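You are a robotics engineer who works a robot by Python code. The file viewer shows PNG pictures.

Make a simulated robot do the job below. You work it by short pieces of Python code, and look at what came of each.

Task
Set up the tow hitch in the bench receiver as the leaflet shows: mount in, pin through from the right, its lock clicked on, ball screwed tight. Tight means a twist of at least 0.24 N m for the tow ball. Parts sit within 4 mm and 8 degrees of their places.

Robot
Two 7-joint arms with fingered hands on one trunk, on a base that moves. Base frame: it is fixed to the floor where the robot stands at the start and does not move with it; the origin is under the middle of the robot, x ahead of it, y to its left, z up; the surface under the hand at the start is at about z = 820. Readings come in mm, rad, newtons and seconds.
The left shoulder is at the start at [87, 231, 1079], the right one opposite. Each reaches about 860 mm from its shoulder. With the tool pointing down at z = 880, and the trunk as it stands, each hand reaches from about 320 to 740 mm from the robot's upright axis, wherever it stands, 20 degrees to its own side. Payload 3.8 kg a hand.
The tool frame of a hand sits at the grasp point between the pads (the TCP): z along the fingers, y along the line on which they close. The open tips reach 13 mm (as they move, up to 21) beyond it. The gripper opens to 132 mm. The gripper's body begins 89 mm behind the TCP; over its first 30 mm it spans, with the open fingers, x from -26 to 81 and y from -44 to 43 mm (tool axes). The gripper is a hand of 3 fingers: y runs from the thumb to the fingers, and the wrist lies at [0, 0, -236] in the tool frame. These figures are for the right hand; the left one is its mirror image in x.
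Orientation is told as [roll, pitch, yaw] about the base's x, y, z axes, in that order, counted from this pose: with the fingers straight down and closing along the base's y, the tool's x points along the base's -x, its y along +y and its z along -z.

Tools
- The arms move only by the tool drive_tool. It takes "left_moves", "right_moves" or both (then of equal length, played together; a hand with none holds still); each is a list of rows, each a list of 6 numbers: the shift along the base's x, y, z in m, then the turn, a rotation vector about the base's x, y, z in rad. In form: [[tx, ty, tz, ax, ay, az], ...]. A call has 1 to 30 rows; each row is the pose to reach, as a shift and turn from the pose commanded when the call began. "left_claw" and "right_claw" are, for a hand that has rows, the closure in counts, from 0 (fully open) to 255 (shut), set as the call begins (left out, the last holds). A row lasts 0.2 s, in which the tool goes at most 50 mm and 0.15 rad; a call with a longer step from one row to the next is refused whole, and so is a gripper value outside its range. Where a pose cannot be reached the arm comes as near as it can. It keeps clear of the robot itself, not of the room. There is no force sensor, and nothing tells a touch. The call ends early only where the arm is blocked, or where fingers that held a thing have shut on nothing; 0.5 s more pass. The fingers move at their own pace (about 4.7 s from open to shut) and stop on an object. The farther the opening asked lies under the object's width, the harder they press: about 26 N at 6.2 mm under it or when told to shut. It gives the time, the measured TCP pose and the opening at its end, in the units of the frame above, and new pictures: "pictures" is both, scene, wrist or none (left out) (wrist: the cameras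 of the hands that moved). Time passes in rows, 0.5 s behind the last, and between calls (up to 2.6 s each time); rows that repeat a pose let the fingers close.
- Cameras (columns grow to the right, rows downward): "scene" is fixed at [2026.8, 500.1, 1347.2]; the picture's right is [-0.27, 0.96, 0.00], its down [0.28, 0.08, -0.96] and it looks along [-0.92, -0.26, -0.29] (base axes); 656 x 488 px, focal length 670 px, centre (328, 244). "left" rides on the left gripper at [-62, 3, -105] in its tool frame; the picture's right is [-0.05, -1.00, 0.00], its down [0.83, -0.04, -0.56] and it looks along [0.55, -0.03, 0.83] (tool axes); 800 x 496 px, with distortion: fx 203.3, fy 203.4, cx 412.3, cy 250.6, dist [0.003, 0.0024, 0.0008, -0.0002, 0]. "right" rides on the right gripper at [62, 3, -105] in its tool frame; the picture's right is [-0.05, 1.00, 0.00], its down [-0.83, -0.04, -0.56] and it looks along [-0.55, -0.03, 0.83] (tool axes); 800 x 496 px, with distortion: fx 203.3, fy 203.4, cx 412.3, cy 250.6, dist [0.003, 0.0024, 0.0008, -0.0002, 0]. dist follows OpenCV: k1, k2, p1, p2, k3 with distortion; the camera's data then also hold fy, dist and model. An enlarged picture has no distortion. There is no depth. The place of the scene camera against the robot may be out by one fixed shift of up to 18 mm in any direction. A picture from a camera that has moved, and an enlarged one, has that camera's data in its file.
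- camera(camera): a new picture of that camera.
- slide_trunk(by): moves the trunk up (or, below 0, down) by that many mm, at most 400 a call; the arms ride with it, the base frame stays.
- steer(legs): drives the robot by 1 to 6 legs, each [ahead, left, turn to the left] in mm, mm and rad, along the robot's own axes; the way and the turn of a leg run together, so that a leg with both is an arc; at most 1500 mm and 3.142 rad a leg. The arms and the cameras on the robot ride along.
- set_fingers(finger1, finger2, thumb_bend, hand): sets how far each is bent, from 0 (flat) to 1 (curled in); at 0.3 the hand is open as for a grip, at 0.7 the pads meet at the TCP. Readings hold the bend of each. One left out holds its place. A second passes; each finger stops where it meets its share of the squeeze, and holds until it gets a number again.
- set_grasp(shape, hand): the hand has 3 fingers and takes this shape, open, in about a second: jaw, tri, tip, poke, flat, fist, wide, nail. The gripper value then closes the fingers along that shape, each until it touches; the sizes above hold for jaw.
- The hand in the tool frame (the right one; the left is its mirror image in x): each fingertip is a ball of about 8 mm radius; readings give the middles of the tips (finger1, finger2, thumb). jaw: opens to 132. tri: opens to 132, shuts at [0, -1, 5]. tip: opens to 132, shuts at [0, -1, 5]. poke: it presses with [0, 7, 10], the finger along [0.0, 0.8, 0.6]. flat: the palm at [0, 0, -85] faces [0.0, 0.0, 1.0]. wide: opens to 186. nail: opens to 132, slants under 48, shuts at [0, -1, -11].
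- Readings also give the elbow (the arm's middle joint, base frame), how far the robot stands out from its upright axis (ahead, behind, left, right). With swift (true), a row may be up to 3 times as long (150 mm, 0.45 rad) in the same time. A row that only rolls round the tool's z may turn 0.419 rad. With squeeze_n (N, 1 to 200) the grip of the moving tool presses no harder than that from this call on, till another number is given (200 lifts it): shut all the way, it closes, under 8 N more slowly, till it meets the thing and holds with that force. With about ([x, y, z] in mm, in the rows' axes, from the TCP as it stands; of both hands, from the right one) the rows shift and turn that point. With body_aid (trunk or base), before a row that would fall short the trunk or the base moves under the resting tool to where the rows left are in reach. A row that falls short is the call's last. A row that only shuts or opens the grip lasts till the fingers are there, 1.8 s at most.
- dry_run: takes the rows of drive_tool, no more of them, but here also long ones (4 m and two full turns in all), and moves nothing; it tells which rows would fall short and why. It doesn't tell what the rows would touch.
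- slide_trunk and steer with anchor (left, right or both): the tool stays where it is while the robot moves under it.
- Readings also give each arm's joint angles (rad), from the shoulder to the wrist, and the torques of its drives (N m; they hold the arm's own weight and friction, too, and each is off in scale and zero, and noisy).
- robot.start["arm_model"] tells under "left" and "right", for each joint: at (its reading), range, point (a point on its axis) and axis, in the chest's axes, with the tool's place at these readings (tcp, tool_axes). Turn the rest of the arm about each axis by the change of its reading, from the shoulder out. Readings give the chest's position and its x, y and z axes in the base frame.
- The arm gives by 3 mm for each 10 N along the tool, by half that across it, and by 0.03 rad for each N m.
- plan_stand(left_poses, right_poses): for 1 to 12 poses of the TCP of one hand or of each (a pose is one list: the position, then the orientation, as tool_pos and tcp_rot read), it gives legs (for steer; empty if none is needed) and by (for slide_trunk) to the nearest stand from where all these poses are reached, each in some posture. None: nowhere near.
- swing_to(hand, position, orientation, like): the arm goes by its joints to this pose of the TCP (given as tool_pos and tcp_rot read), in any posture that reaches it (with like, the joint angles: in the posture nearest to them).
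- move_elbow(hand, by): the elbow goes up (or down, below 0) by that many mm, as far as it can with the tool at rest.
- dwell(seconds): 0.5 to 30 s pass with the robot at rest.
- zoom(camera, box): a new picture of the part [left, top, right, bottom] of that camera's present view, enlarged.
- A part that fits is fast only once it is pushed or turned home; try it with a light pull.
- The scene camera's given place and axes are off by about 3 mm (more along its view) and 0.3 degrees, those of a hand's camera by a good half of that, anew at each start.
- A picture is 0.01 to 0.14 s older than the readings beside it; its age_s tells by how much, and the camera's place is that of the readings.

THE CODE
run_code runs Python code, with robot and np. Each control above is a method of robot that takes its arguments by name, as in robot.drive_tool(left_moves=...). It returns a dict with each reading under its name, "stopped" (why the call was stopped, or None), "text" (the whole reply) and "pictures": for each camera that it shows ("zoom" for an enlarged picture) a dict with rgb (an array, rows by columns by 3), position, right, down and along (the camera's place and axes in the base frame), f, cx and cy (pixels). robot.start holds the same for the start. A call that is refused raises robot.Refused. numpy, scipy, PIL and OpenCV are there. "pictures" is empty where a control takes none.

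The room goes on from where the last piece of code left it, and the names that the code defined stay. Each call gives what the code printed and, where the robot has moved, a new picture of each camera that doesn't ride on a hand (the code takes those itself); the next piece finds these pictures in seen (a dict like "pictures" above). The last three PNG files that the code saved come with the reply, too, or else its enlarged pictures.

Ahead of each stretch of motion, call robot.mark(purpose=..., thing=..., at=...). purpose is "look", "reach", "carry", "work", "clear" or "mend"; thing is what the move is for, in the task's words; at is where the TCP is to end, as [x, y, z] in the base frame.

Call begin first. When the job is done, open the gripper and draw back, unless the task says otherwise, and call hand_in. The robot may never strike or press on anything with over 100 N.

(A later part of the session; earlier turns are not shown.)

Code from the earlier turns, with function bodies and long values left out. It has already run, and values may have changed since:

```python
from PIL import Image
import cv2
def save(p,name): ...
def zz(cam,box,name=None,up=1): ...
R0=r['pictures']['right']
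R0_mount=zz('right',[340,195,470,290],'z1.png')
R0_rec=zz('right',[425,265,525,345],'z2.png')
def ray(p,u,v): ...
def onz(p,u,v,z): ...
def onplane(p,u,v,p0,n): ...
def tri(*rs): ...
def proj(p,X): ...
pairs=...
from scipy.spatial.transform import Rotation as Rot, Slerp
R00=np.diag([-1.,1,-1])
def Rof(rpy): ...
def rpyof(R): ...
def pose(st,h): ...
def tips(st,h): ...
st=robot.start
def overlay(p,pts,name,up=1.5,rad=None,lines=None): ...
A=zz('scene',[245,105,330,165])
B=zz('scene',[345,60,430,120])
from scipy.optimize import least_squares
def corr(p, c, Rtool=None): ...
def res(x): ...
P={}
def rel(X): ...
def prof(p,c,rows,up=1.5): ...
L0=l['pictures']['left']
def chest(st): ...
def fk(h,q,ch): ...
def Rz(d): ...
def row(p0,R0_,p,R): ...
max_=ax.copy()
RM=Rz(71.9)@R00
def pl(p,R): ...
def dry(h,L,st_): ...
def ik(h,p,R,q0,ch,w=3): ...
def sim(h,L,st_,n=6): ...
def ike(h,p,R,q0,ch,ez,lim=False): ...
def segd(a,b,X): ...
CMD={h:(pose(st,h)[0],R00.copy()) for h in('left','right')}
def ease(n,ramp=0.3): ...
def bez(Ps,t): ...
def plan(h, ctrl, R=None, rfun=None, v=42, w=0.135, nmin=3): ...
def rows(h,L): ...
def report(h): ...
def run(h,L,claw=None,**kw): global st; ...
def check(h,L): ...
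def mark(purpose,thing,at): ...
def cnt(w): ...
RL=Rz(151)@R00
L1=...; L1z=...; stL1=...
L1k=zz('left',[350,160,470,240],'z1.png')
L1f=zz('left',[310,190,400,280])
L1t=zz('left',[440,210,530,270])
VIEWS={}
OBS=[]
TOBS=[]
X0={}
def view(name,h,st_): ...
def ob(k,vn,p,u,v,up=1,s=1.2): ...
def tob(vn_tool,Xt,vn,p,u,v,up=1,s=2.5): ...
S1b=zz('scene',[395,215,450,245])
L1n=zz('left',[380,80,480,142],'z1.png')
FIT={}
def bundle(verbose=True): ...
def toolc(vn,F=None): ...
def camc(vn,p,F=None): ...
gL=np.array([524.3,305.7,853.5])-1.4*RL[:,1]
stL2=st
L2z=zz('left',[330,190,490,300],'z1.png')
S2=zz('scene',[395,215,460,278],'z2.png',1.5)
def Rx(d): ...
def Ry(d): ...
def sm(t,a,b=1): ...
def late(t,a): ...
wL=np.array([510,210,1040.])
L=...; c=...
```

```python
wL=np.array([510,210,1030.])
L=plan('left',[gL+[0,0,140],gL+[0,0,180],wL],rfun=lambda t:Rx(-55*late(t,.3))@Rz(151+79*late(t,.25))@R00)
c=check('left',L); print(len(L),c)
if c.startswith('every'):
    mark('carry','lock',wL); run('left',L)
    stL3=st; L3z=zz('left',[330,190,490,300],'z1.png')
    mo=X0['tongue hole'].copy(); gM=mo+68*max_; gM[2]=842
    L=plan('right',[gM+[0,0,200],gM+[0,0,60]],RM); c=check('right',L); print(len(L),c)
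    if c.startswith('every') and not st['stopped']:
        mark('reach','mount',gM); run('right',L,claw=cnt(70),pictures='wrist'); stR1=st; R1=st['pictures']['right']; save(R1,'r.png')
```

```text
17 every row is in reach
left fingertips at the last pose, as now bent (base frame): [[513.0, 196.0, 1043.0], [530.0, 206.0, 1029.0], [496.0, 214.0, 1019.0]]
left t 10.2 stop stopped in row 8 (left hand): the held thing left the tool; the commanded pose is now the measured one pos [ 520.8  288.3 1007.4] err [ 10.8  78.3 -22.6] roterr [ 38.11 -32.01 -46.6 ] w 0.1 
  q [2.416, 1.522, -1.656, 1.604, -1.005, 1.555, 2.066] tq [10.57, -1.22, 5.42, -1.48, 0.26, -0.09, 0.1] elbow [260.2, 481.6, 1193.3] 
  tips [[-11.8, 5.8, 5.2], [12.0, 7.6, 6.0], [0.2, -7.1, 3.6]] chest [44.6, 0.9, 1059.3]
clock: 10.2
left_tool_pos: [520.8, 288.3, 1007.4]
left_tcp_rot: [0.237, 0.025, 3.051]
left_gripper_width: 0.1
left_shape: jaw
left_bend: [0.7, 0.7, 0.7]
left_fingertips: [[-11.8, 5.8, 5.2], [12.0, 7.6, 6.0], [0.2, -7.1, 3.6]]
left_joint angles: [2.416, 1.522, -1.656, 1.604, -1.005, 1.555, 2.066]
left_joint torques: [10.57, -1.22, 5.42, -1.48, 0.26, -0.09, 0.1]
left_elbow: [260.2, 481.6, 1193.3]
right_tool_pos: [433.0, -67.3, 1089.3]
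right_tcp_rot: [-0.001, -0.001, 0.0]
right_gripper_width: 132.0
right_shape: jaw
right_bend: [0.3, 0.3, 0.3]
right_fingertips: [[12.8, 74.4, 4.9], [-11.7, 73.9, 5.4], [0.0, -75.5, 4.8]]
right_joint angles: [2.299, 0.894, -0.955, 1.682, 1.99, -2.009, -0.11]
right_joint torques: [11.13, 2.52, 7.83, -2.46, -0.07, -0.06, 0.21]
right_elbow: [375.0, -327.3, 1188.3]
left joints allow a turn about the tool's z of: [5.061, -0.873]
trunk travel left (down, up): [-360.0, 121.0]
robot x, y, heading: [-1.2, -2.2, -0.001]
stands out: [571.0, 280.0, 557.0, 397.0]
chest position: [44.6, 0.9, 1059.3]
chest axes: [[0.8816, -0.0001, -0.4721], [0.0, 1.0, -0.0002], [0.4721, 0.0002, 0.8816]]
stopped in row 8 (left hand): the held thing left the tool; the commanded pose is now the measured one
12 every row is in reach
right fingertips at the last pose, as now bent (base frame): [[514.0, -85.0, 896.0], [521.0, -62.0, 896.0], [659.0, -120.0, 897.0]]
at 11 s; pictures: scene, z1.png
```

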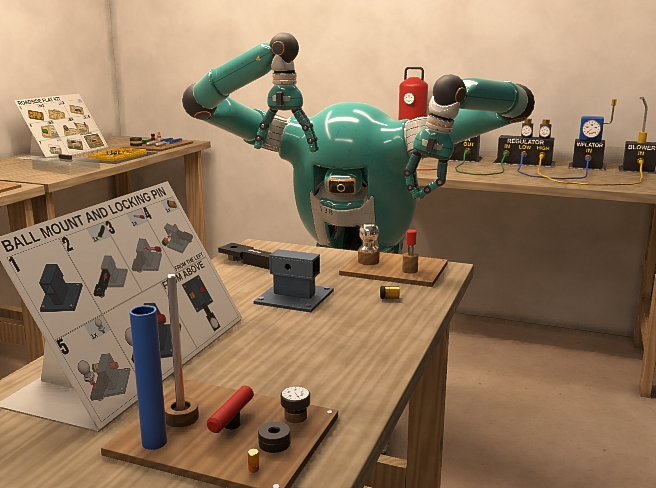

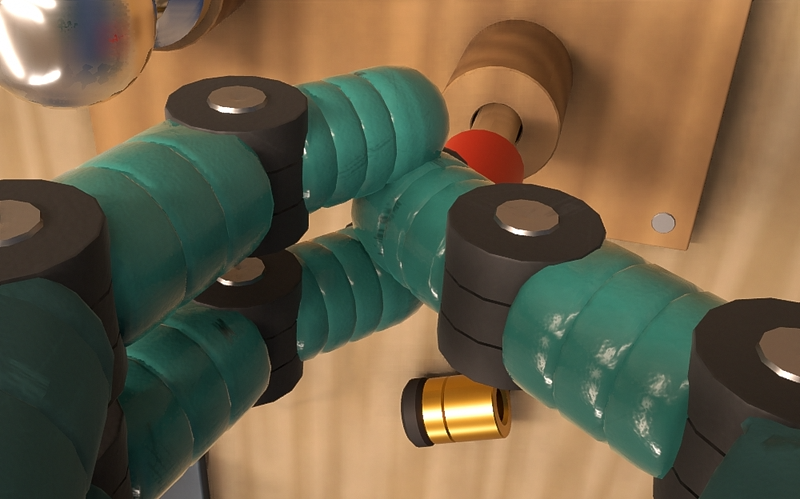

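```python
CMD['left']=pose(st,'left')
s_=robot.camera(camera='scene'); print(s_['clock'] if 'clock' in s_ else s_['text']); save(s_['pictures']['scene'],'s.png')
L3=robot.camera(camera='left')['pictures']['left']; save(L3,'l.png')
zz('scene',[320,220,470,330],'z1.png',1.5)
```

```text
taken
at 11 s; pictures: s.png, l.png, z1.png
```

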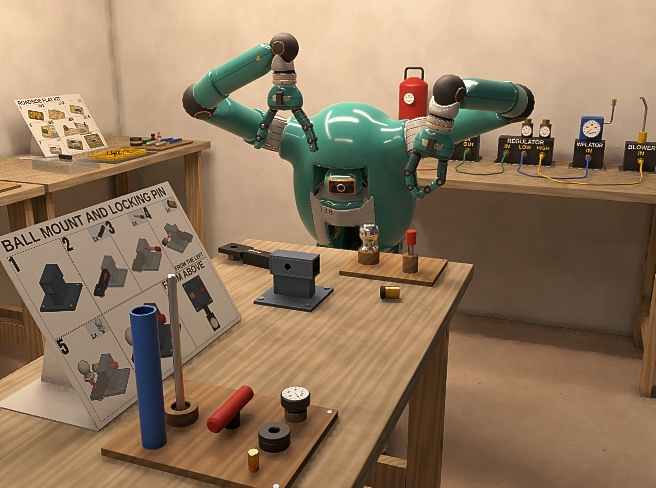

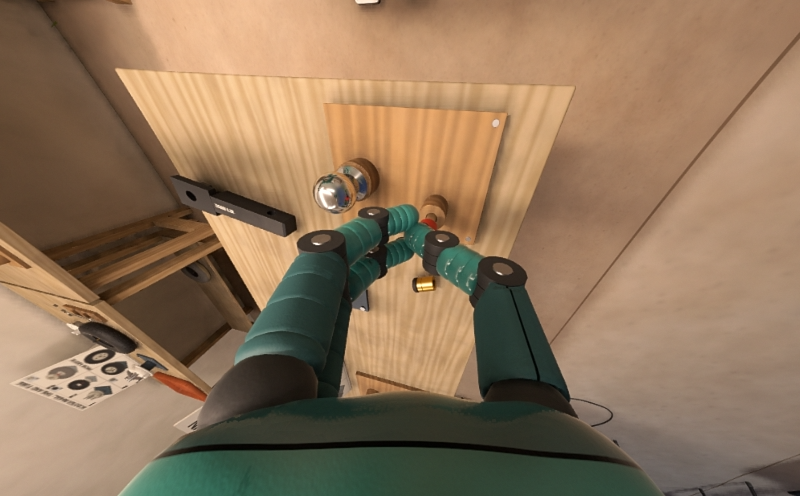

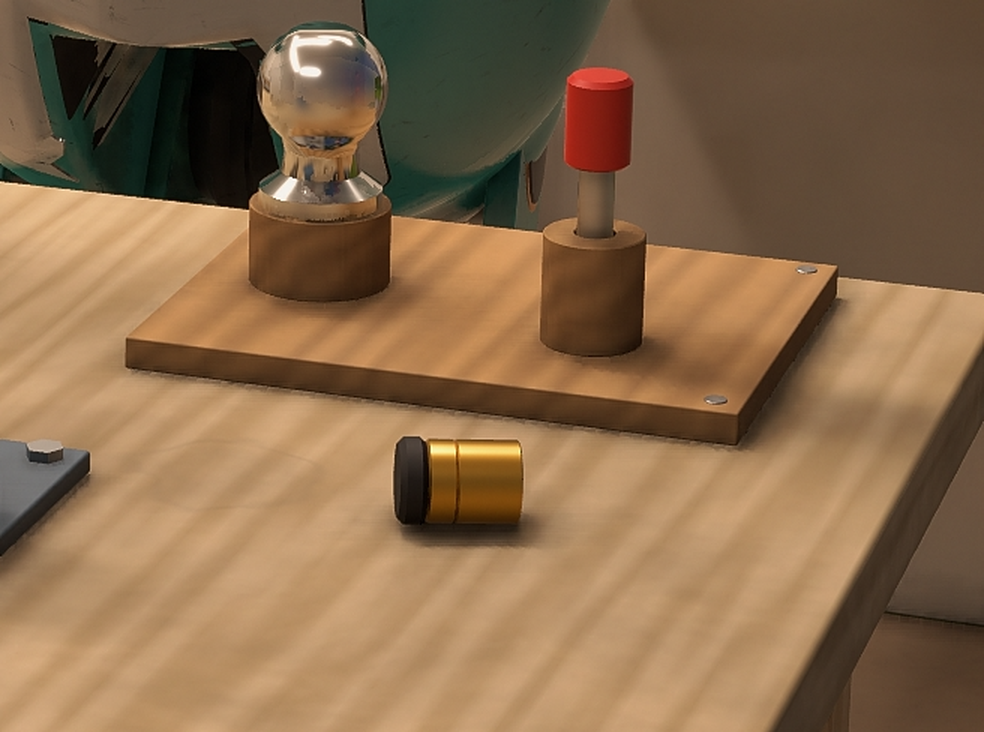

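```python
view('L2','left',stL2); view('L3','left',stL3)
def circ(c,a,r,n=48):
    a=np.array(a,float); a/=np.linalg.norm(a); u=np.cross(a,[0.3,0.5,0.81]); u/=np.linalg.norm(u); v=np.cross(a,u)
    return [np.array(c)+r*(np.cos(t)*u+np.sin(t)*v) for t in np.linspace(0,2*np.pi,n+1)]
c0=np.array([524.3,305.7,0]); Z=np.array([0,0,1.])
ln=[circ(c0+Z*870.7,Z,12.3),circ(c0+Z*868.7,Z,14.25),circ(c0+Z*832,Z,13.5)]
overlay(camc('L2',L2z),tips(stL2,'left'),'z1.png',rad=7.6,lines=ln,up=1.3)
overlay(camc('S',S2),tips(stL2,'left'),'z2.png',rad=7.6,lines=ln)
overlay(camc('L1',L1k),[],'z3.png',lines=ln,up=1)
print(stL2['text'])
```

```text
clock: 8.4
left_tool_pos: [524.3, 306.6, 853.5]
left_tcp_rot: [0.001, -0.001, 2.633]
left_gripper_width: 21.3
left_shape: jaw
left_bend: [0.66, 0.65, 0.64]
left_fingertips: [[-11.5, 14.9, 3.9], [11.8, 17.1, 3.9], [0.6, -16.7, 2.7]]
left_joint angles: [2.208, 1.447, -1.782, 1.768, -1.318, 1.319, 1.784]
left_joint torques: [11.26, 1.71, 5.49, -1.15, 0.09, -0.02, 0.1]
left_elbow: [287.0, 476.6, 1156.7]
right_tool_pos: [433.1, -67.5, 1089.3]
right_tcp_rot: [-0.001, -0.001, 0.0]
right_gripper_width: 132.0
right_shape: jaw
right_bend: [0.3, 0.3, 0.3]
right_fingertips: [[12.8, 74.4, 4.9], [-11.7, 73.9, 5.4], [0.0, -75.5, 4.8]]
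right_joint angles: [2.299, 0.894, -0.955, 1.682, 1.99, -2.011, -0.11]
right_joint torques: [11.19, 2.46, 7.93, -2.29, -0.04, -0.03, 0.16]
right_elbow: [375.0, -327.3, 1188.3]
left joints allow a turn about the tool's z of: [4.712, -1.222]
trunk travel left (down, up): [-360.0, 121.0]
robot x, y, heading: [-1.2, -2.2, -0.001]
stands out: [575.0, 280.0, 554.0, 397.0]
chest position: [44.7, 0.7, 1059.2]
chest axes: [[0.8815, 0.0, -0.4722], [0.0, 1.0, 0.0], [0.4722, 0.0, 0.8815]]
at 11 s; pictures: z1.png, z2.png, z3.png
```

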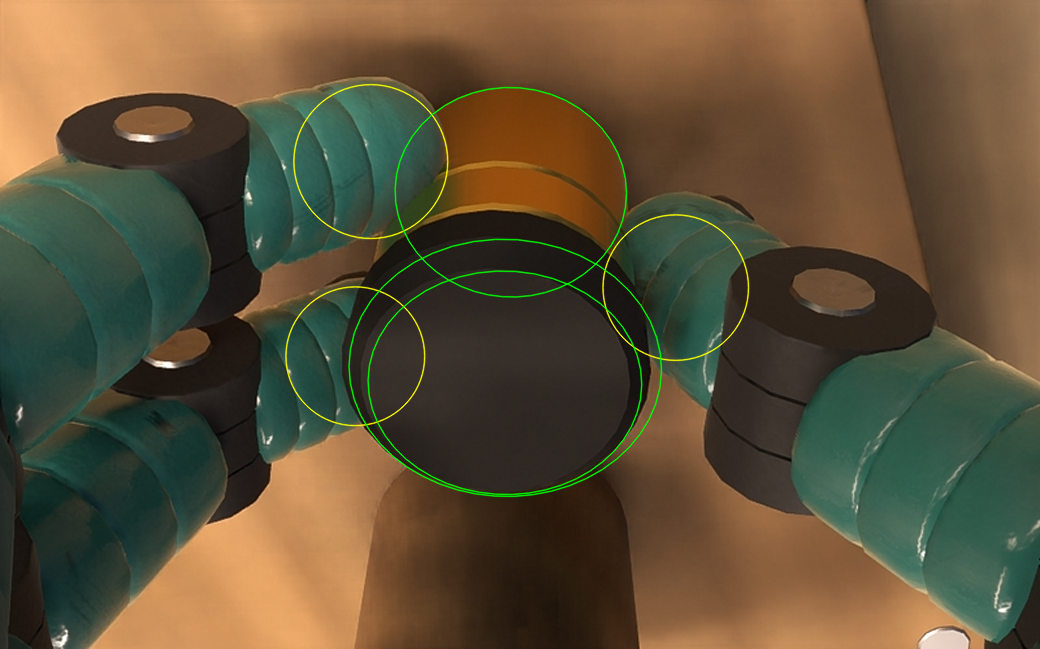

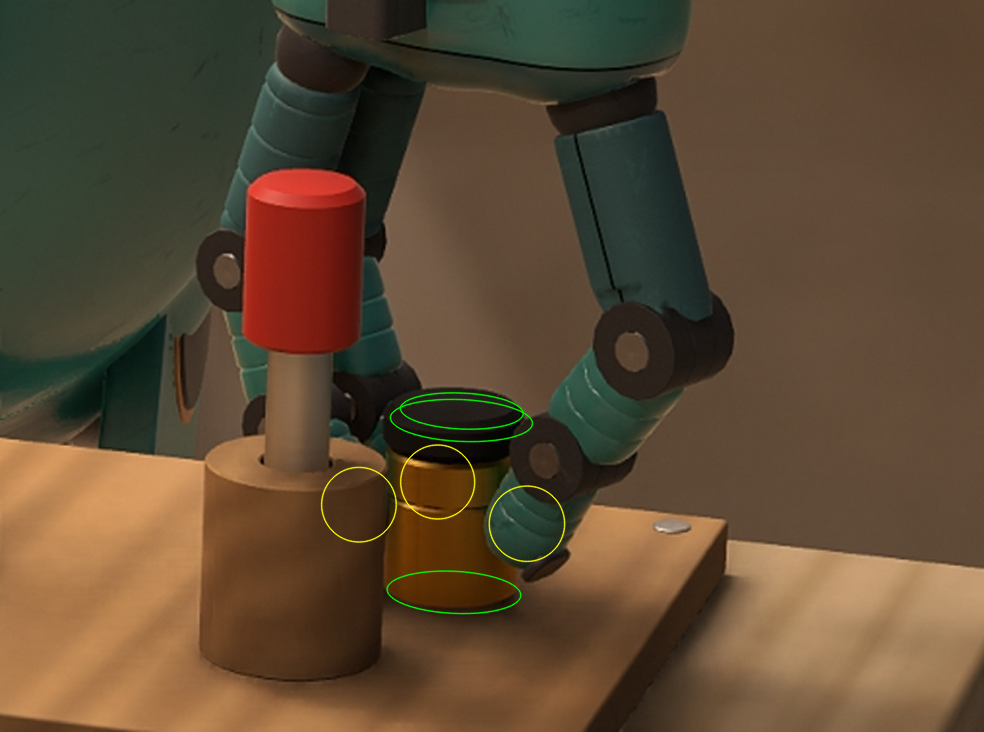

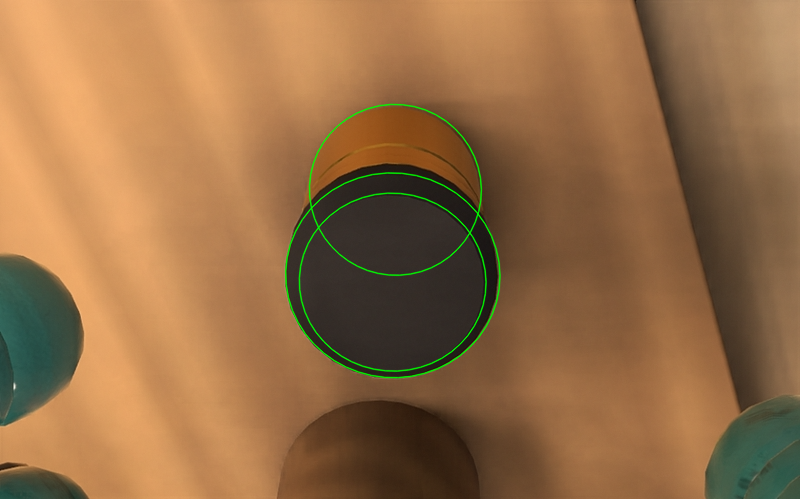

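```python
mo=X0['tongue hole'].copy(); gM=mo+68*max_; gM[2]=842
L=plan('right',[gM+[0,0,200],gM+[0,0,60]],RM); c=check('right',L); print(len(L),c)
if c.startswith('every'):
    mark('reach','mount',gM); run('right',L,claw=cnt(64),pictures='wrist'); stR1=st; view('R1','right',st); R1=st['pictures']['right']; save(R1,'r.png')
    R1a=zz('right',[330,50,500,190],'z1.png'); R1b=zz('right',[340,220,490,340],'z2.png')
```

```text
12 every row is in reach
right fingertips at the last pose, as now bent (base frame): [[514.0, -85.0, 896.0], [521.0, -62.0, 896.0], [659.0, -120.0, 897.0]]
right t 14.0 stop None pos [588.5 -97.3 901.7] err [ 1.18 -0.04 -0.3 ] roterr [0.03 0.29 0.06] w 64.3 
  q [2.114, 0.852, -1.347, 1.353, 1.73, -1.62, -1.857] tq [12.97, 3.71, 9.35, -0.83, -0.12, -0.11, 0.16] elbow [396.7, -329.3, 1118.3] 
  tips [[11.6, 40.2, 5.1], [-12.1, 40.7, 4.9], [-0.1, -40.9, 3.7]] chest [44.7, 0.3, 1057.9]
at 14 s; pictures: scene, r.png, z1.png, z2.png
```

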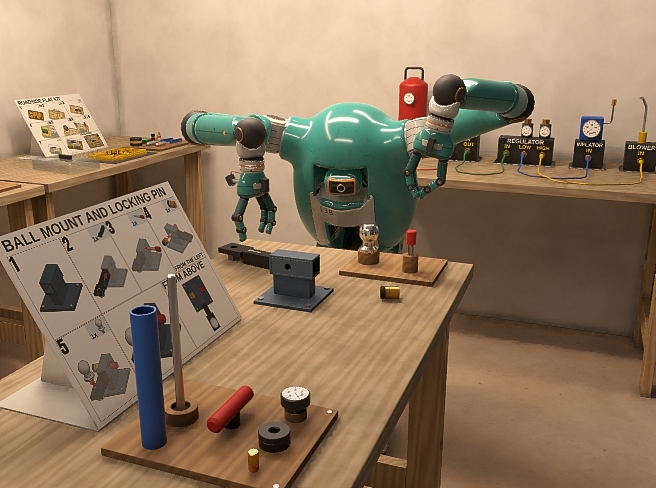

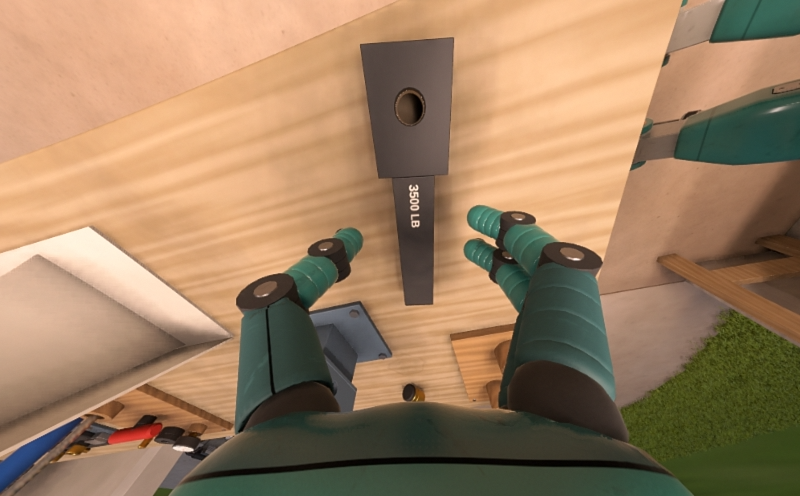

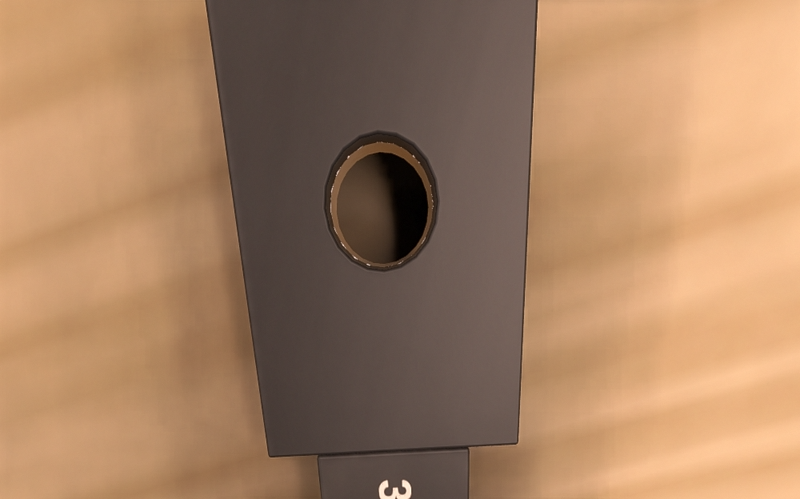

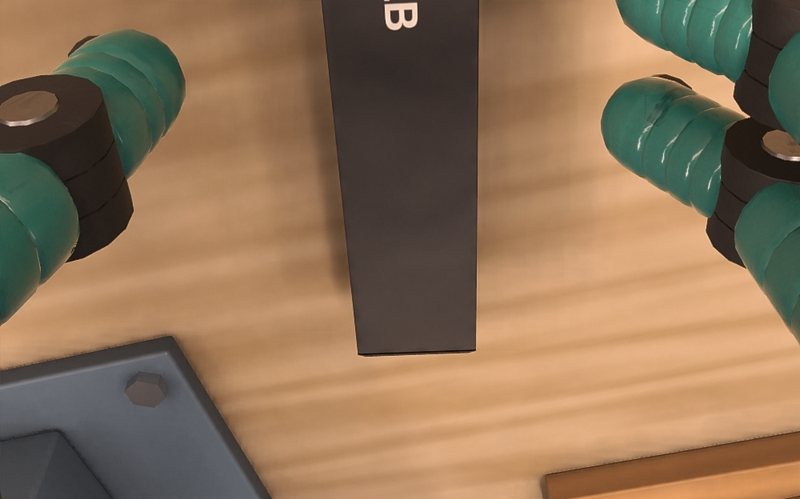

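```python
ob('tongue +x+y','R1',R1a,269,456.5); ob('tongue -x+y','R1',R1a,518,443.5); ob('tongue hole','R1',R1a,381.5,203,s=2)
ob('bolt -x -y','R1',R1b,146,392); ob('bolt -x -y','R0',R0_rec,270,127)
ob('sh+x','R1',R1b,358,353); ob('sh+x','R0',R0_mount,648,365); ob('sh-x','R1',R1b,476,349.5); ob('sh-x','R0',R0_mount,674,302)
ob('board +x-y','R1',R1b,547,499,s=4)
tob('R1',[-12,40,5],'R1',R1b,648,122); tob('R1',[0,-41,4.2],'R1',R1b,128,85,s=3)
bundle()
for k in X0: print(k,X0[k])
a_=(X0['sh+x']+X0['sh-x'])/2-(X0['tongue +x-y']+X0['tongue -x-y'])/2; print(np.degrees(np.arctan2(a_[1],a_[0])),np.linalg.norm(a_))
for vn,p in (('R1',R1),('R0',R0),('L3',L3),('L2',L2z)):
    h,tp,tR=VIEWS[vn]; print(vn,tR.T@(p['position']-tp),(tR.T@p['along']*100),(tR.T@p['right']*100))
```

```text
S [ 5.89 -2.18 -3.51] [0.02 0.04 0.11]
right [ 3.38 -0.28 -1.29] [-0.01 -0.05  0.1 ]
left [-1.39 -1.4  -2.13] [ 0.09  0.21 -0.02]
R0 [ 0.93  0.5  -0.19] [ 0.02 -0.04 -0.02]
L0 [-0.02  0.08  0.01] [ 0. -0. -0.]
L1 [-0.28  0.06  0.29] [-0.01 -0.04  0.01]
L2 [ 0. -0. -0.] [0. 0. 0.]
L3 [-0. -0.  0.] [ 0. -0.  0.]
R1 [-0.36 -0.77 -0.09] [-0.02 -0.01  0.01]
rms 0.5466018415309281 [('R1', 'R1', array([-2.1, -0.6]))]
bolt +x -y [820.17   8.27 832.07]
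bolt -x +y [724.85 123.76 832.22]
top -x+y [755.6  117.16 916.29]
top +x+y [799.27 114.01 916.83]
top -x-y [746.68  21.04 916.04]
top +x-y [790.03  17.76 916.77]
tongue -x-y [ 531.83 -181.91  851.76]
tongue +x-y [ 580.77 -198.03  851.44]
tongue +x+y [ 603.19 -130.01  851.47]
tongue -x+y [ 553.89 -113.99  851.65]
tongue hole [ 565.44 -161.94  851.67]
pin top [570.59 279.79 928.93]
lock top [523.95 305.88 870.86]
nail [471.59 343.77 833.46]
nail2 [620.58 330.39 833.15]
board -x+y [462.88 354.43 832.34]
board +x-y [611.76 121.14 831.7 ]
bolt -x -y [713.89  16.98 833.83]
sh+x [636.77   5.2  851.97]
sh-x [606.03  13.5  853.48]
71.91151370681122 209.68527997952236
R1 [  60.68    3.41 -105.12] [-55.62  -2.92  83.06] [-4.99 99.87  0.17]
R0 [  61.8     1.5  -104.56] [-55.16  -2.71  83.37] [-5.19 99.86 -0.18]
L3 [ -59.52    1.4  -104.51] [55.39 -2.74 83.2 ] [ -4.76 -99.89  -0.12]
L2 [ -61.2     3.25 -103.54] [55.42 -3.16 83.18] [ -5.35 -99.87  -0.22]
at 14 s; pictures: none, as the robot has not moved
```

```python
for vn,p,(tp,tR) in (('R1',R1,CMD['right']),('R0',R0,(VIEWS['R0'][1],R00)),('L0',L0,(VIEWS['L0'][1],R00)),('L1',L1,(np.array([524.2,306.2,924])-1.8*RL[:,1],RL)),('L2',L2z,(gL,RL))):
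    print(vn,tR.T@(p['position']-tp),(tR.T@p['along']*100),(tR.T@p['right']*100))
gM=np.array([565.6,-162.0,842])+68.5*max_
mark('reach','mount',gM)
run('right',plan('right',[gM],v=25),claw=cnt(46)); tq_empty=np.array(st['right_joint torques'])
run('right',[CMD['right']],claw=255,squeeze_n=200)
stR2=st; view('R2','right',st); R2=zz('right',[300,60,540,390],'z1.png')
mark('carry','mount',gM+[0,0,130])
run('right',plan('right',[gM+[0,0,20]],v=10))
stR3=st; view('R3','right',st); R3=zz('right',[300,60,540,390],'z2.png'); S3=zz('scene',[205,205,300,280],'z3.png',1.5)
```

```text
R1 [  60.24    1.68 -104.9 ] [-55.54  -2.45  83.13] [-4.88 99.88 -0.32]
R0 [  61.9    1.6 -104.5] [-55.24  -2.79  83.31] [-5.19 99.86 -0.09]
L0 [ -61.     4.1 -104.7] [55.44 -2.69 83.18] [ -5.15 -99.86   0.2 ]
L1 [ -61.48    4.55 -104.2 ] [55.42 -3.19 83.18] [ -5.4  -99.85  -0.23]
L2 [ -61.54    3.61 -103.6 ] [55.34 -2.94 83.24] [ -5.1  -99.88  -0.13]
right t 15.3 stop None pos [588.5 -97.  841. ] err [ 1.65 -0.12 -1.  ] roterr [-0.07  0.33  0.06] w 43.9 
  q [2.012, 0.833, -1.363, 1.379, 1.658, -1.532, -1.84] tq [13.3, 3.68, 9.16, -0.24, -0.05, 0.0, 0.23] elbow [399.6, -326.2, 1085.2] 
  tips [[12.1, 30.6, 6.2], [-12.5, 30.6, 5.8], [0.4, -31.1, 4.3]] chest [44.7, 0.2, 1057.9]
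right t 16.6 stop None pos [588.1 -96.8 840.7] err [ 1.25  0.08 -1.3 ] roterr [-0.06  0.38  0.06] w 27.2 
  q [2.012, 0.833, -1.363, 1.381, 1.658, -1.532, -1.838] tq [14.08, 3.43, 10.08, -1.33, -0.19, -0.07, 0.17] elbow [399.6, -326.2, 1085.2] 
  tips [[12.3, 20.4, 4.7], [-12.0, 20.4, 5.3], [-0.9, -21.8, 3.9]] chest [44.8, 0.2, 1057.9]
right t 17.7 stop None pos [586.3 -96.5 861.1] err [-0.55  0.38 -0.9 ] roterr [-0.16  0.23  0.06] w 26.1 
  q [2.051, 0.843, -1.37, 1.379, 1.688, -1.555, -1.84] tq [18.08, 5.26, 14.84, -2.0, 0.04, -0.05, 0.15] elbow [398.2, -328.8, 1099.2] 
  tips [[12.3, 20.4, 4.7], [-12.4, 21.6, 5.4], [-0.9, -21.8, 3.9]] chest [46.5, -0.1, 1058.8]
at 18 s; pictures: scene, z1.png, z2.png, z3.png
```

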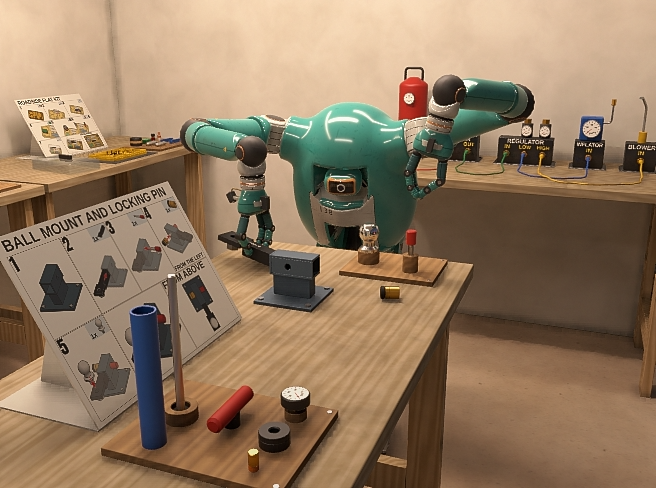

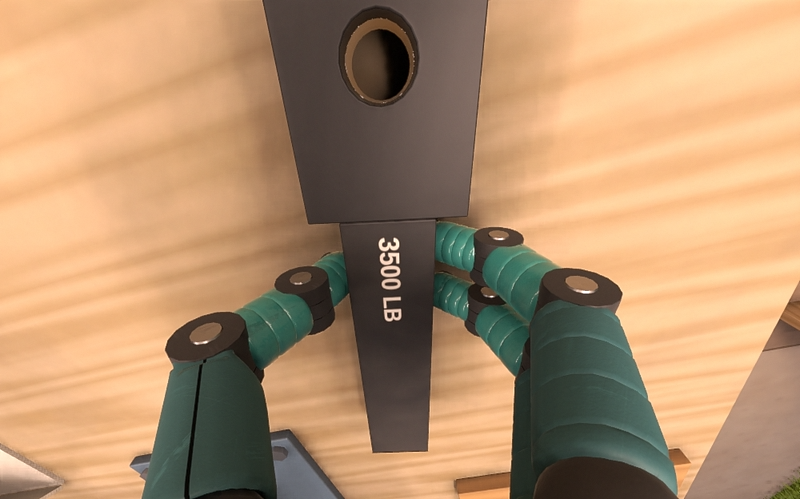

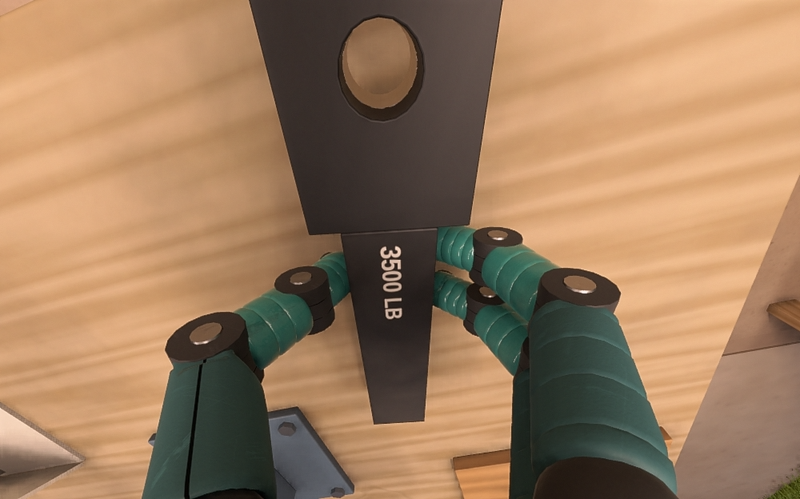

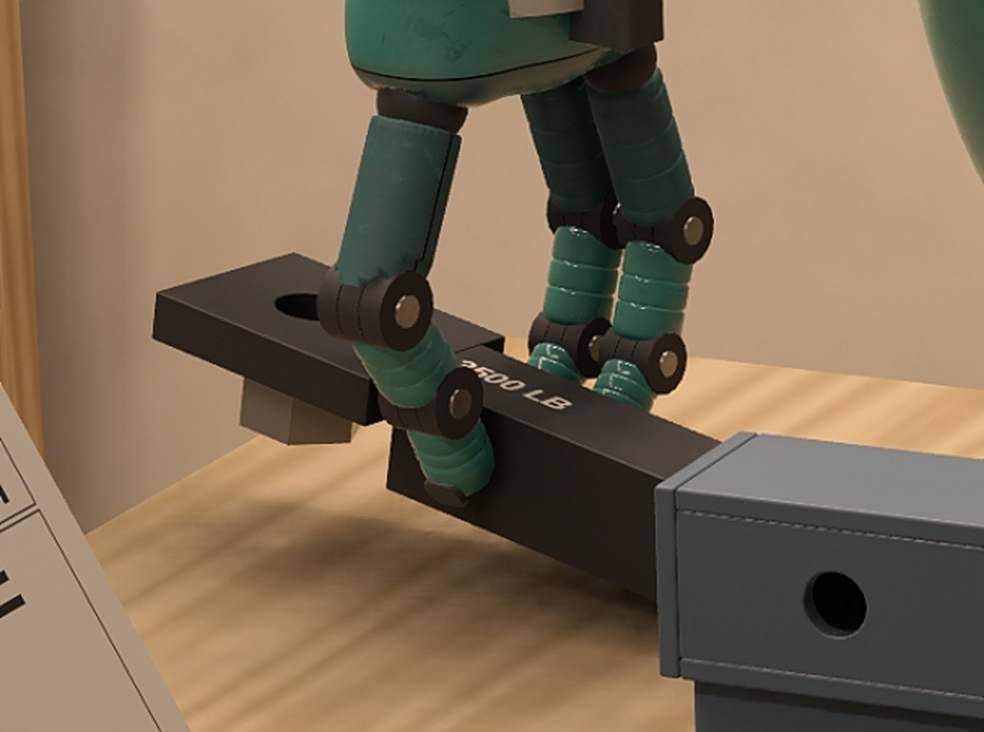

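```python
def jac(st_,h):
    p,R,pts,axs=fk(h,st_[h+'_joint angles'],chest(st_)); return np.r_[np.cross(axs,(p-pts)/1000).T,axs.T]
def force(st_,ref,h,n=4):
    J=jac(st_,h); d=np.array(st_[h+'_joint torques'])-np.array(ref); return -np.linalg.lstsq(J[:3].T,d,rcond=None)[0]
print('force on hand',force(st,tq_empty,'right'))
mark('mend','mount',gM)
run('right',plan('right',[gM+[0,0,0.5]],v=10))
run('right',[CMD['right']],claw=cnt(44))
R4=zz('right',[300,60,540,390],'z1.png'); view('R4','right',st)
gM=np.array([565.6,-162.0,842])+83.5*max_
mark('mend','mount',gM)
run('right',plan('right',[gM],v=10)); tq_empty=np.array(st['right_joint torques'])
R5=zz('right',[300,40,540,370],'z2.png'); view('R5','right',st)
```

```text
force on hand [ -2.58  -0.91 -10.74]
right t 18.5 stop None pos [587.9 -95.9 843.3] err [1.05 0.98 0.8 ] roterr [0.29 0.15 0.12] w 25.7 
  q [2.019, 0.84, -1.374, 1.388, 1.665, -1.524, -1.836] tq [17.58, 5.27, 14.21, -1.04, -0.24, -0.19, 0.14] elbow [397.6, -329.6, 1091.8] 
  tips [[12.4, 21.0, 5.6], [-12.1, 21.3, 5.1], [-0.9, -21.8, 3.9]] chest [46.1, -0.1, 1058.8]
right t 19.7 stop None pos [587.4 -96.5 841. ] err [ 0.55  0.38 -1.5 ] roterr [-0.02  0.13 -0.05] w 44.1 
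  q [2.018, 0.838, -1.374, 1.388, 1.662, -1.525, -1.836] tq [13.16, 3.88, 9.25, -0.9, -0.07, -0.06, 0.18] elbow [399.3, -333.9, 1090.7] 
  tips [[11.9, 30.1, 5.4], [-12.4, 29.9, 4.6], [-0.2, -30.8, 4.2]] chest [44.8, 0.3, 1059.4]
right t 20.6 stop None pos [591.5 -82.2 841.6] err [-0.    0.42 -0.4 ] roterr [-0.02  0.13 -0.05] w 44.5 
  q [2.025, 0.789, -1.372, 1.335, 1.658, -1.531, -1.838] tq [13.65, 3.84, 9.27, -0.64, -0.15, -0.03, 0.22] elbow [404.8, -313.2, 1090.7] 
  tips [[11.9, 30.1, 5.4], [-12.4, 29.9, 4.6], [-0.2, -30.8, 4.2]] chest [44.8, 0.4, 1059.4]
at 21 s; pictures: scene, z1.png, z2.png
```

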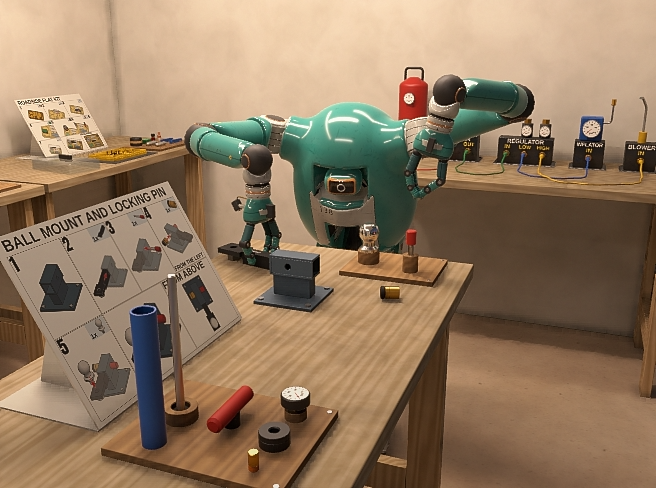

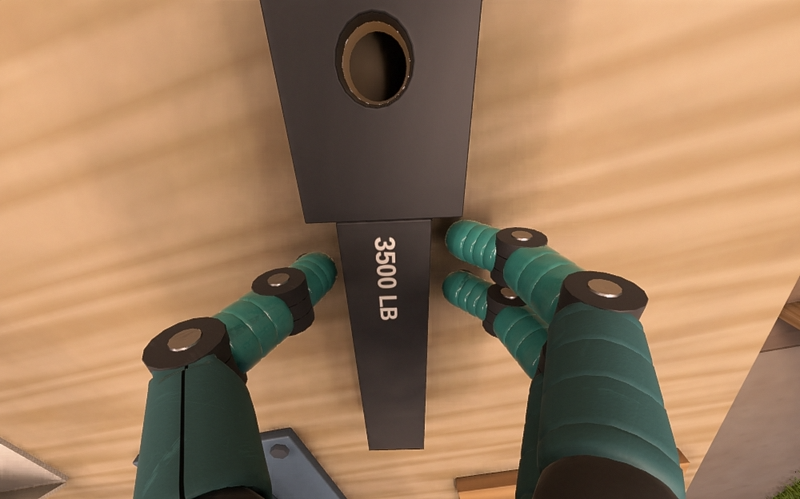

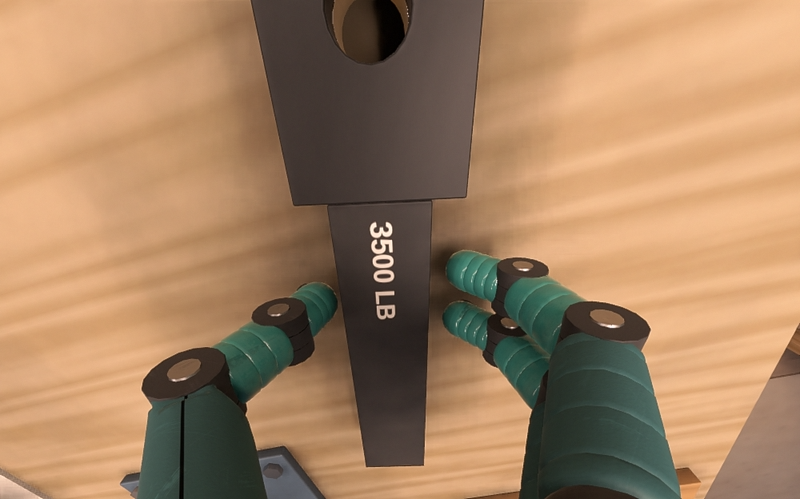

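```python
run('right',[CMD['right']],claw=255)
stR6=st; view('R6','right',st); R6=zz('right',[300,40,540,370],'z1.png')
mark('carry','mount',gM+[0,0,130])
run('right',plan('right',[gM+[0,0,20]],v=8))
print('force on hand',force(st,tq_empty,'right'))
stR7=st; view('R7','right',st); R7=zz('right',[300,40,540,370],'z2.png'); S7=zz('scene',[205,205,300,280],'z3.png',1.5)
```

```text
right t 22.1 stop None pos [591.8 -82.5 841.3] err [ 0.3   0.12 -0.7 ] roterr [-0.02  0.13 -0.05] w 27.4 
  q [2.023, 0.791, -1.372, 1.335, 1.658, -1.529, -1.838] tq [13.72, 3.12, 9.49, -1.08, 0.03, -0.16, 0.19] elbow [403.6, -313.5, 1085.3] 
  tips [[12.6, 19.8, 5.1], [-12.2, 19.5, 4.7], [-0.3, -22.3, 4.1]] chest [44.9, 0.3, 1059.3]
right t 23.3 stop None pos [593.5 -81.9 862.1] err [2.   0.72 0.1 ] roterr [ 0.13  0.2  -0.05] w 27.2 
  q [2.049, 0.796, -1.351, 1.33, 1.674, -1.566, -1.841] tq [19.68, 4.83, 15.51, -1.74, -0.02, -0.14, 0.16] elbow [408.6, -312.9, 1094.9] 
  tips [[12.6, 19.8, 5.1], [-12.2, 19.5, 4.7], [-0.3, -22.3, 4.1]] chest [46.0, -0.4, 1058.9]
force on hand [ -1.25  -1.95 -12.73]
at 23 s; pictures: scene, z1.png, z2.png, z3.png
```

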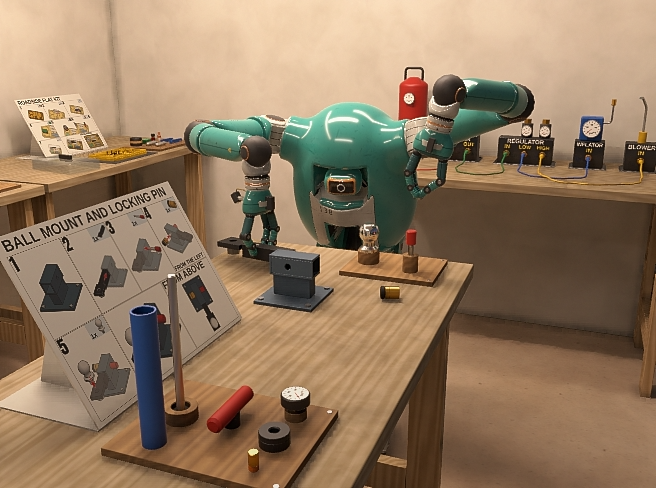

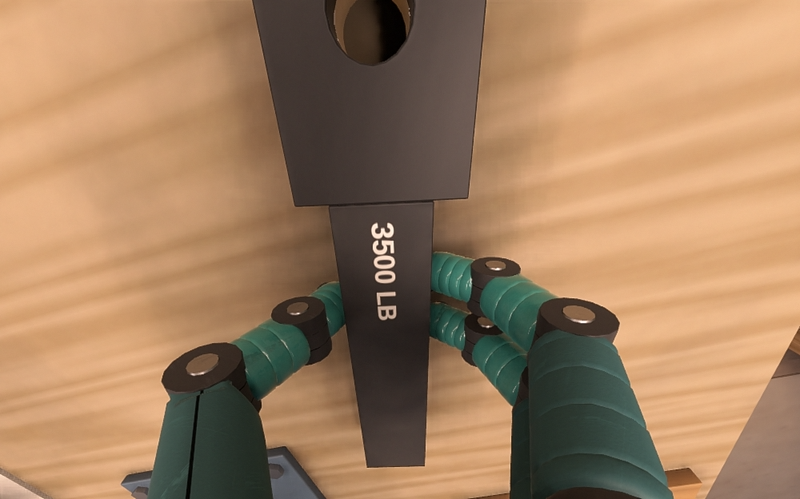

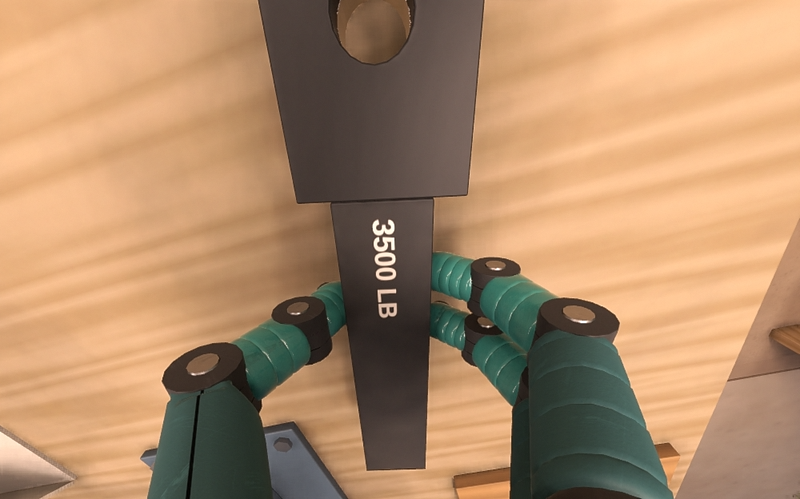

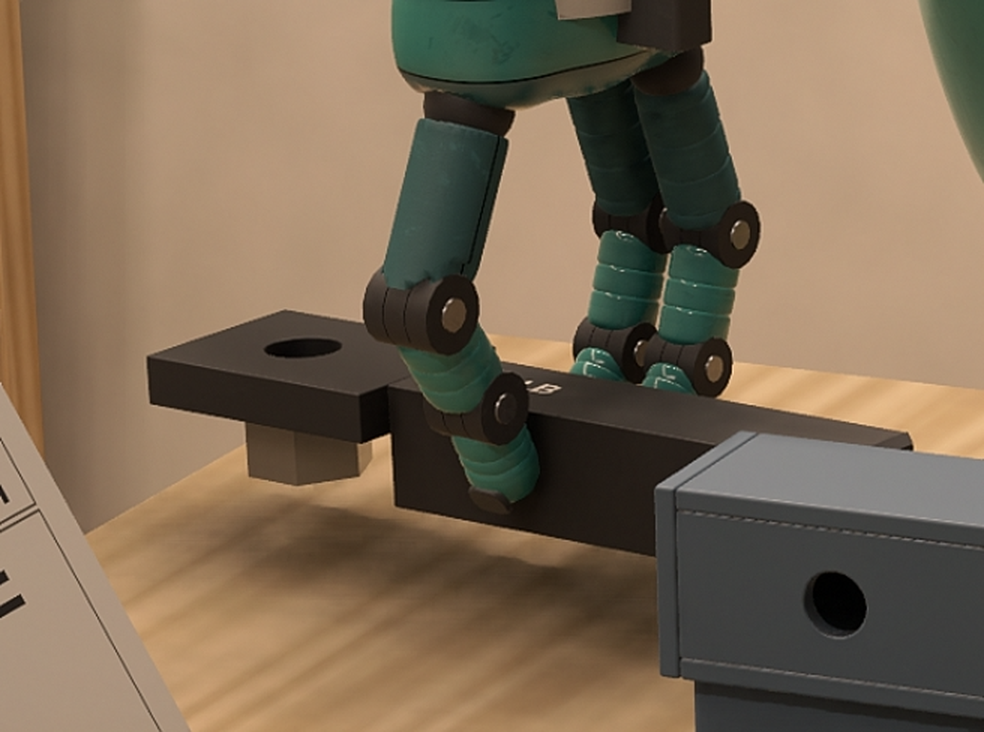

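```python
from scipy.ndimage import map_coordinates, gaussian_filter
def seg(a,b,n=12,m=0.06):
    a=np.array(a,float);b=np.array(b,float); d=(b-a)/np.linalg.norm(b-a)
    return [(a+(b-a)*t,d) for t in np.linspace(m,1-m,n)]
def edgefit(views,T0,win=(10,5,3),prior=(20,20,20,.3,.3,.3),thr=4,show=None):
    # views: list of (camera, samples or function(T,cam)->samples); T0=(pos,R); prior in object axes
    def Tof(x): return T0[0]+T0[1]@x[:3],T0[1]@Rot.from_rotvec(x[3:]).as_matrix()
    x=np.zeros(6); ims=[gaussian_filter(p['rgb'].astype(float),(0.7,0.7,0)) for p,_ in views]
    for w in win:
        t,R=Tof(x); D=[]
        for (p,S),im in zip(views,ims):
            if callable(S): S=S((t,R),p)
            X=np.array([s[0] for s in S]); d=np.array([s[1] for s in S])
            u=proj(p,t+X@R.T); u2=proj(p,t+(X+0.1*d)@R.T); tn=u2-u; tn/=np.linalg.norm(tn,axis=1)[:,None]; nn=np.c_[-tn[:,1],tn[:,0]]
            s=np.arange(-w,w+.01,.25); Q=u[:,None]+s[None,:,None]*nn[:,None]
            def smp(Q): return np.stack([map_coordinates(im[...,c],[Q[...,1],Q[...,0]],order=1,mode='nearest') for c in range(3)],-1)
            g=np.linalg.norm(smp(Q+nn[:,None]*.75)-smp(Q-nn[:,None]*.75),axis=-1); i=g.argmax(1)
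            ok=(g.max(1)>thr)&(i>0)&(i<len(s)-1)&(u[:,0]>2)&(u[:,1]>2)&(u[:,0]<im.shape[1]-3)&(u[:,1]<im.shape[0]-3)
            D.append((p,X[ok],Q[np.arange(len(i)),i][ok],nn[ok]))
        def f(x):
            t,R=Tof(x); return np.concatenate([((proj(p,t+X@R.T)-q)*nn).sum(1) for p,X,q,nn in D if len(X)]+[x/np.array(prior)])
        sl=least_squares(f,x,loss='cauchy',f_scale=max(.7,w/4),x_scale=[1,1,1,.01,.01,.01]); x=sl.x
    t,R=Tof(x); print('  fit n',len(sl.fun)-6,'med',np.median(np.abs(sl.fun[:-6])).round(2),'p90',np.percentile(np.abs(sl.fun[:-6]),90).round(2))
    for nm,(p,X,q,nn) in zip(show or [],D):
        im=cv2.resize(p['rgb'],None,fx=1.4,fy=1.4,interpolation=cv2.INTER_CUBIC)
        for a,b in zip(proj(p,t+X@R.T),q):
            cv2.circle(im,tuple(int(v) for v in np.round((b+.5)*1.4-.5)),2,(255,0,0),-1); cv2.circle(im,tuple(int(v) for v in np.round((a+.5)*1.4-.5)),1,(0,255,0),-1)
        Image.fromarray(im).save(nm)
    return t,R
# mount frame: origin at ball hole on the top face, x to the shank's tip, z up
hw,tw=15.875,25.75
MS=seg([-29.2,tw,0],[42.3,tw,0],20)+seg([-29.2,-tw,0],[42.3,-tw,0],20)+seg([42.3,tw,0],[42.3,hw+2,0],5)+seg([42.3,-tw,0],[42.3,-hw-2,0],5)+seg([180.5,hw,0],[180.5,-hw,0],10)
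for s_ in(1,-1): MS+=seg([44,s_*hw,0],[56,s_*hw,0],4)+seg([110,s_*hw,0],[180,s_*hw,0],14)
def intool(T,vn):
    tp,tR=toolc(vn); return tR.T@(T[0]-tp),tR.T@T[1]
def frtool(G,vn):
    tp,tR=toolc(vn); return tp+tR@G[0],tR@G[1]
def eul(R): return Rot.from_matrix(R).as_euler('xyz',degrees=True)
G0=(np.array([83.5,0,-10]),R00.copy())
R8=zz('right',[300,40,540,370])
for vn,p in(('R6',R6),('R7',R7),('R7',R8)):
    T=edgefit([(camc(vn,p),MS)],frtool(G0,vn),show=['z1.png']); G=intool(T,vn); print(vn,T[0],eul(T[1]),'in tool',G[0]+G[1]@[83.5,0,0],eul(R00@G[1]))
```

```text
fit n 80 med 0.04 p90 0.26
R6 [ 567.5  -163.18  852.  ] [ 0.04 -0.09 71.54] in tool [  0.75  -2.47 -10.83] [-0.07 -0.15 -0.31]
  fit n 75 med 0.27 p90 0.75
R7 [ 568.38 -159.05  868.31] [-0.21 -0.62 71.2 ] in tool [-2.36 -1.08 -7.11] [-0.44 -0.56 -0.65]
  fit n 74 med 0.27 p90 0.73
R7 [ 568.22 -159.41  868.28] [-0.42 -0.7  71.19] in tool [-1.97 -1.05 -7.19] [-0.65 -0.64 -0.65]
at 23 s; pictures: z1.png
```

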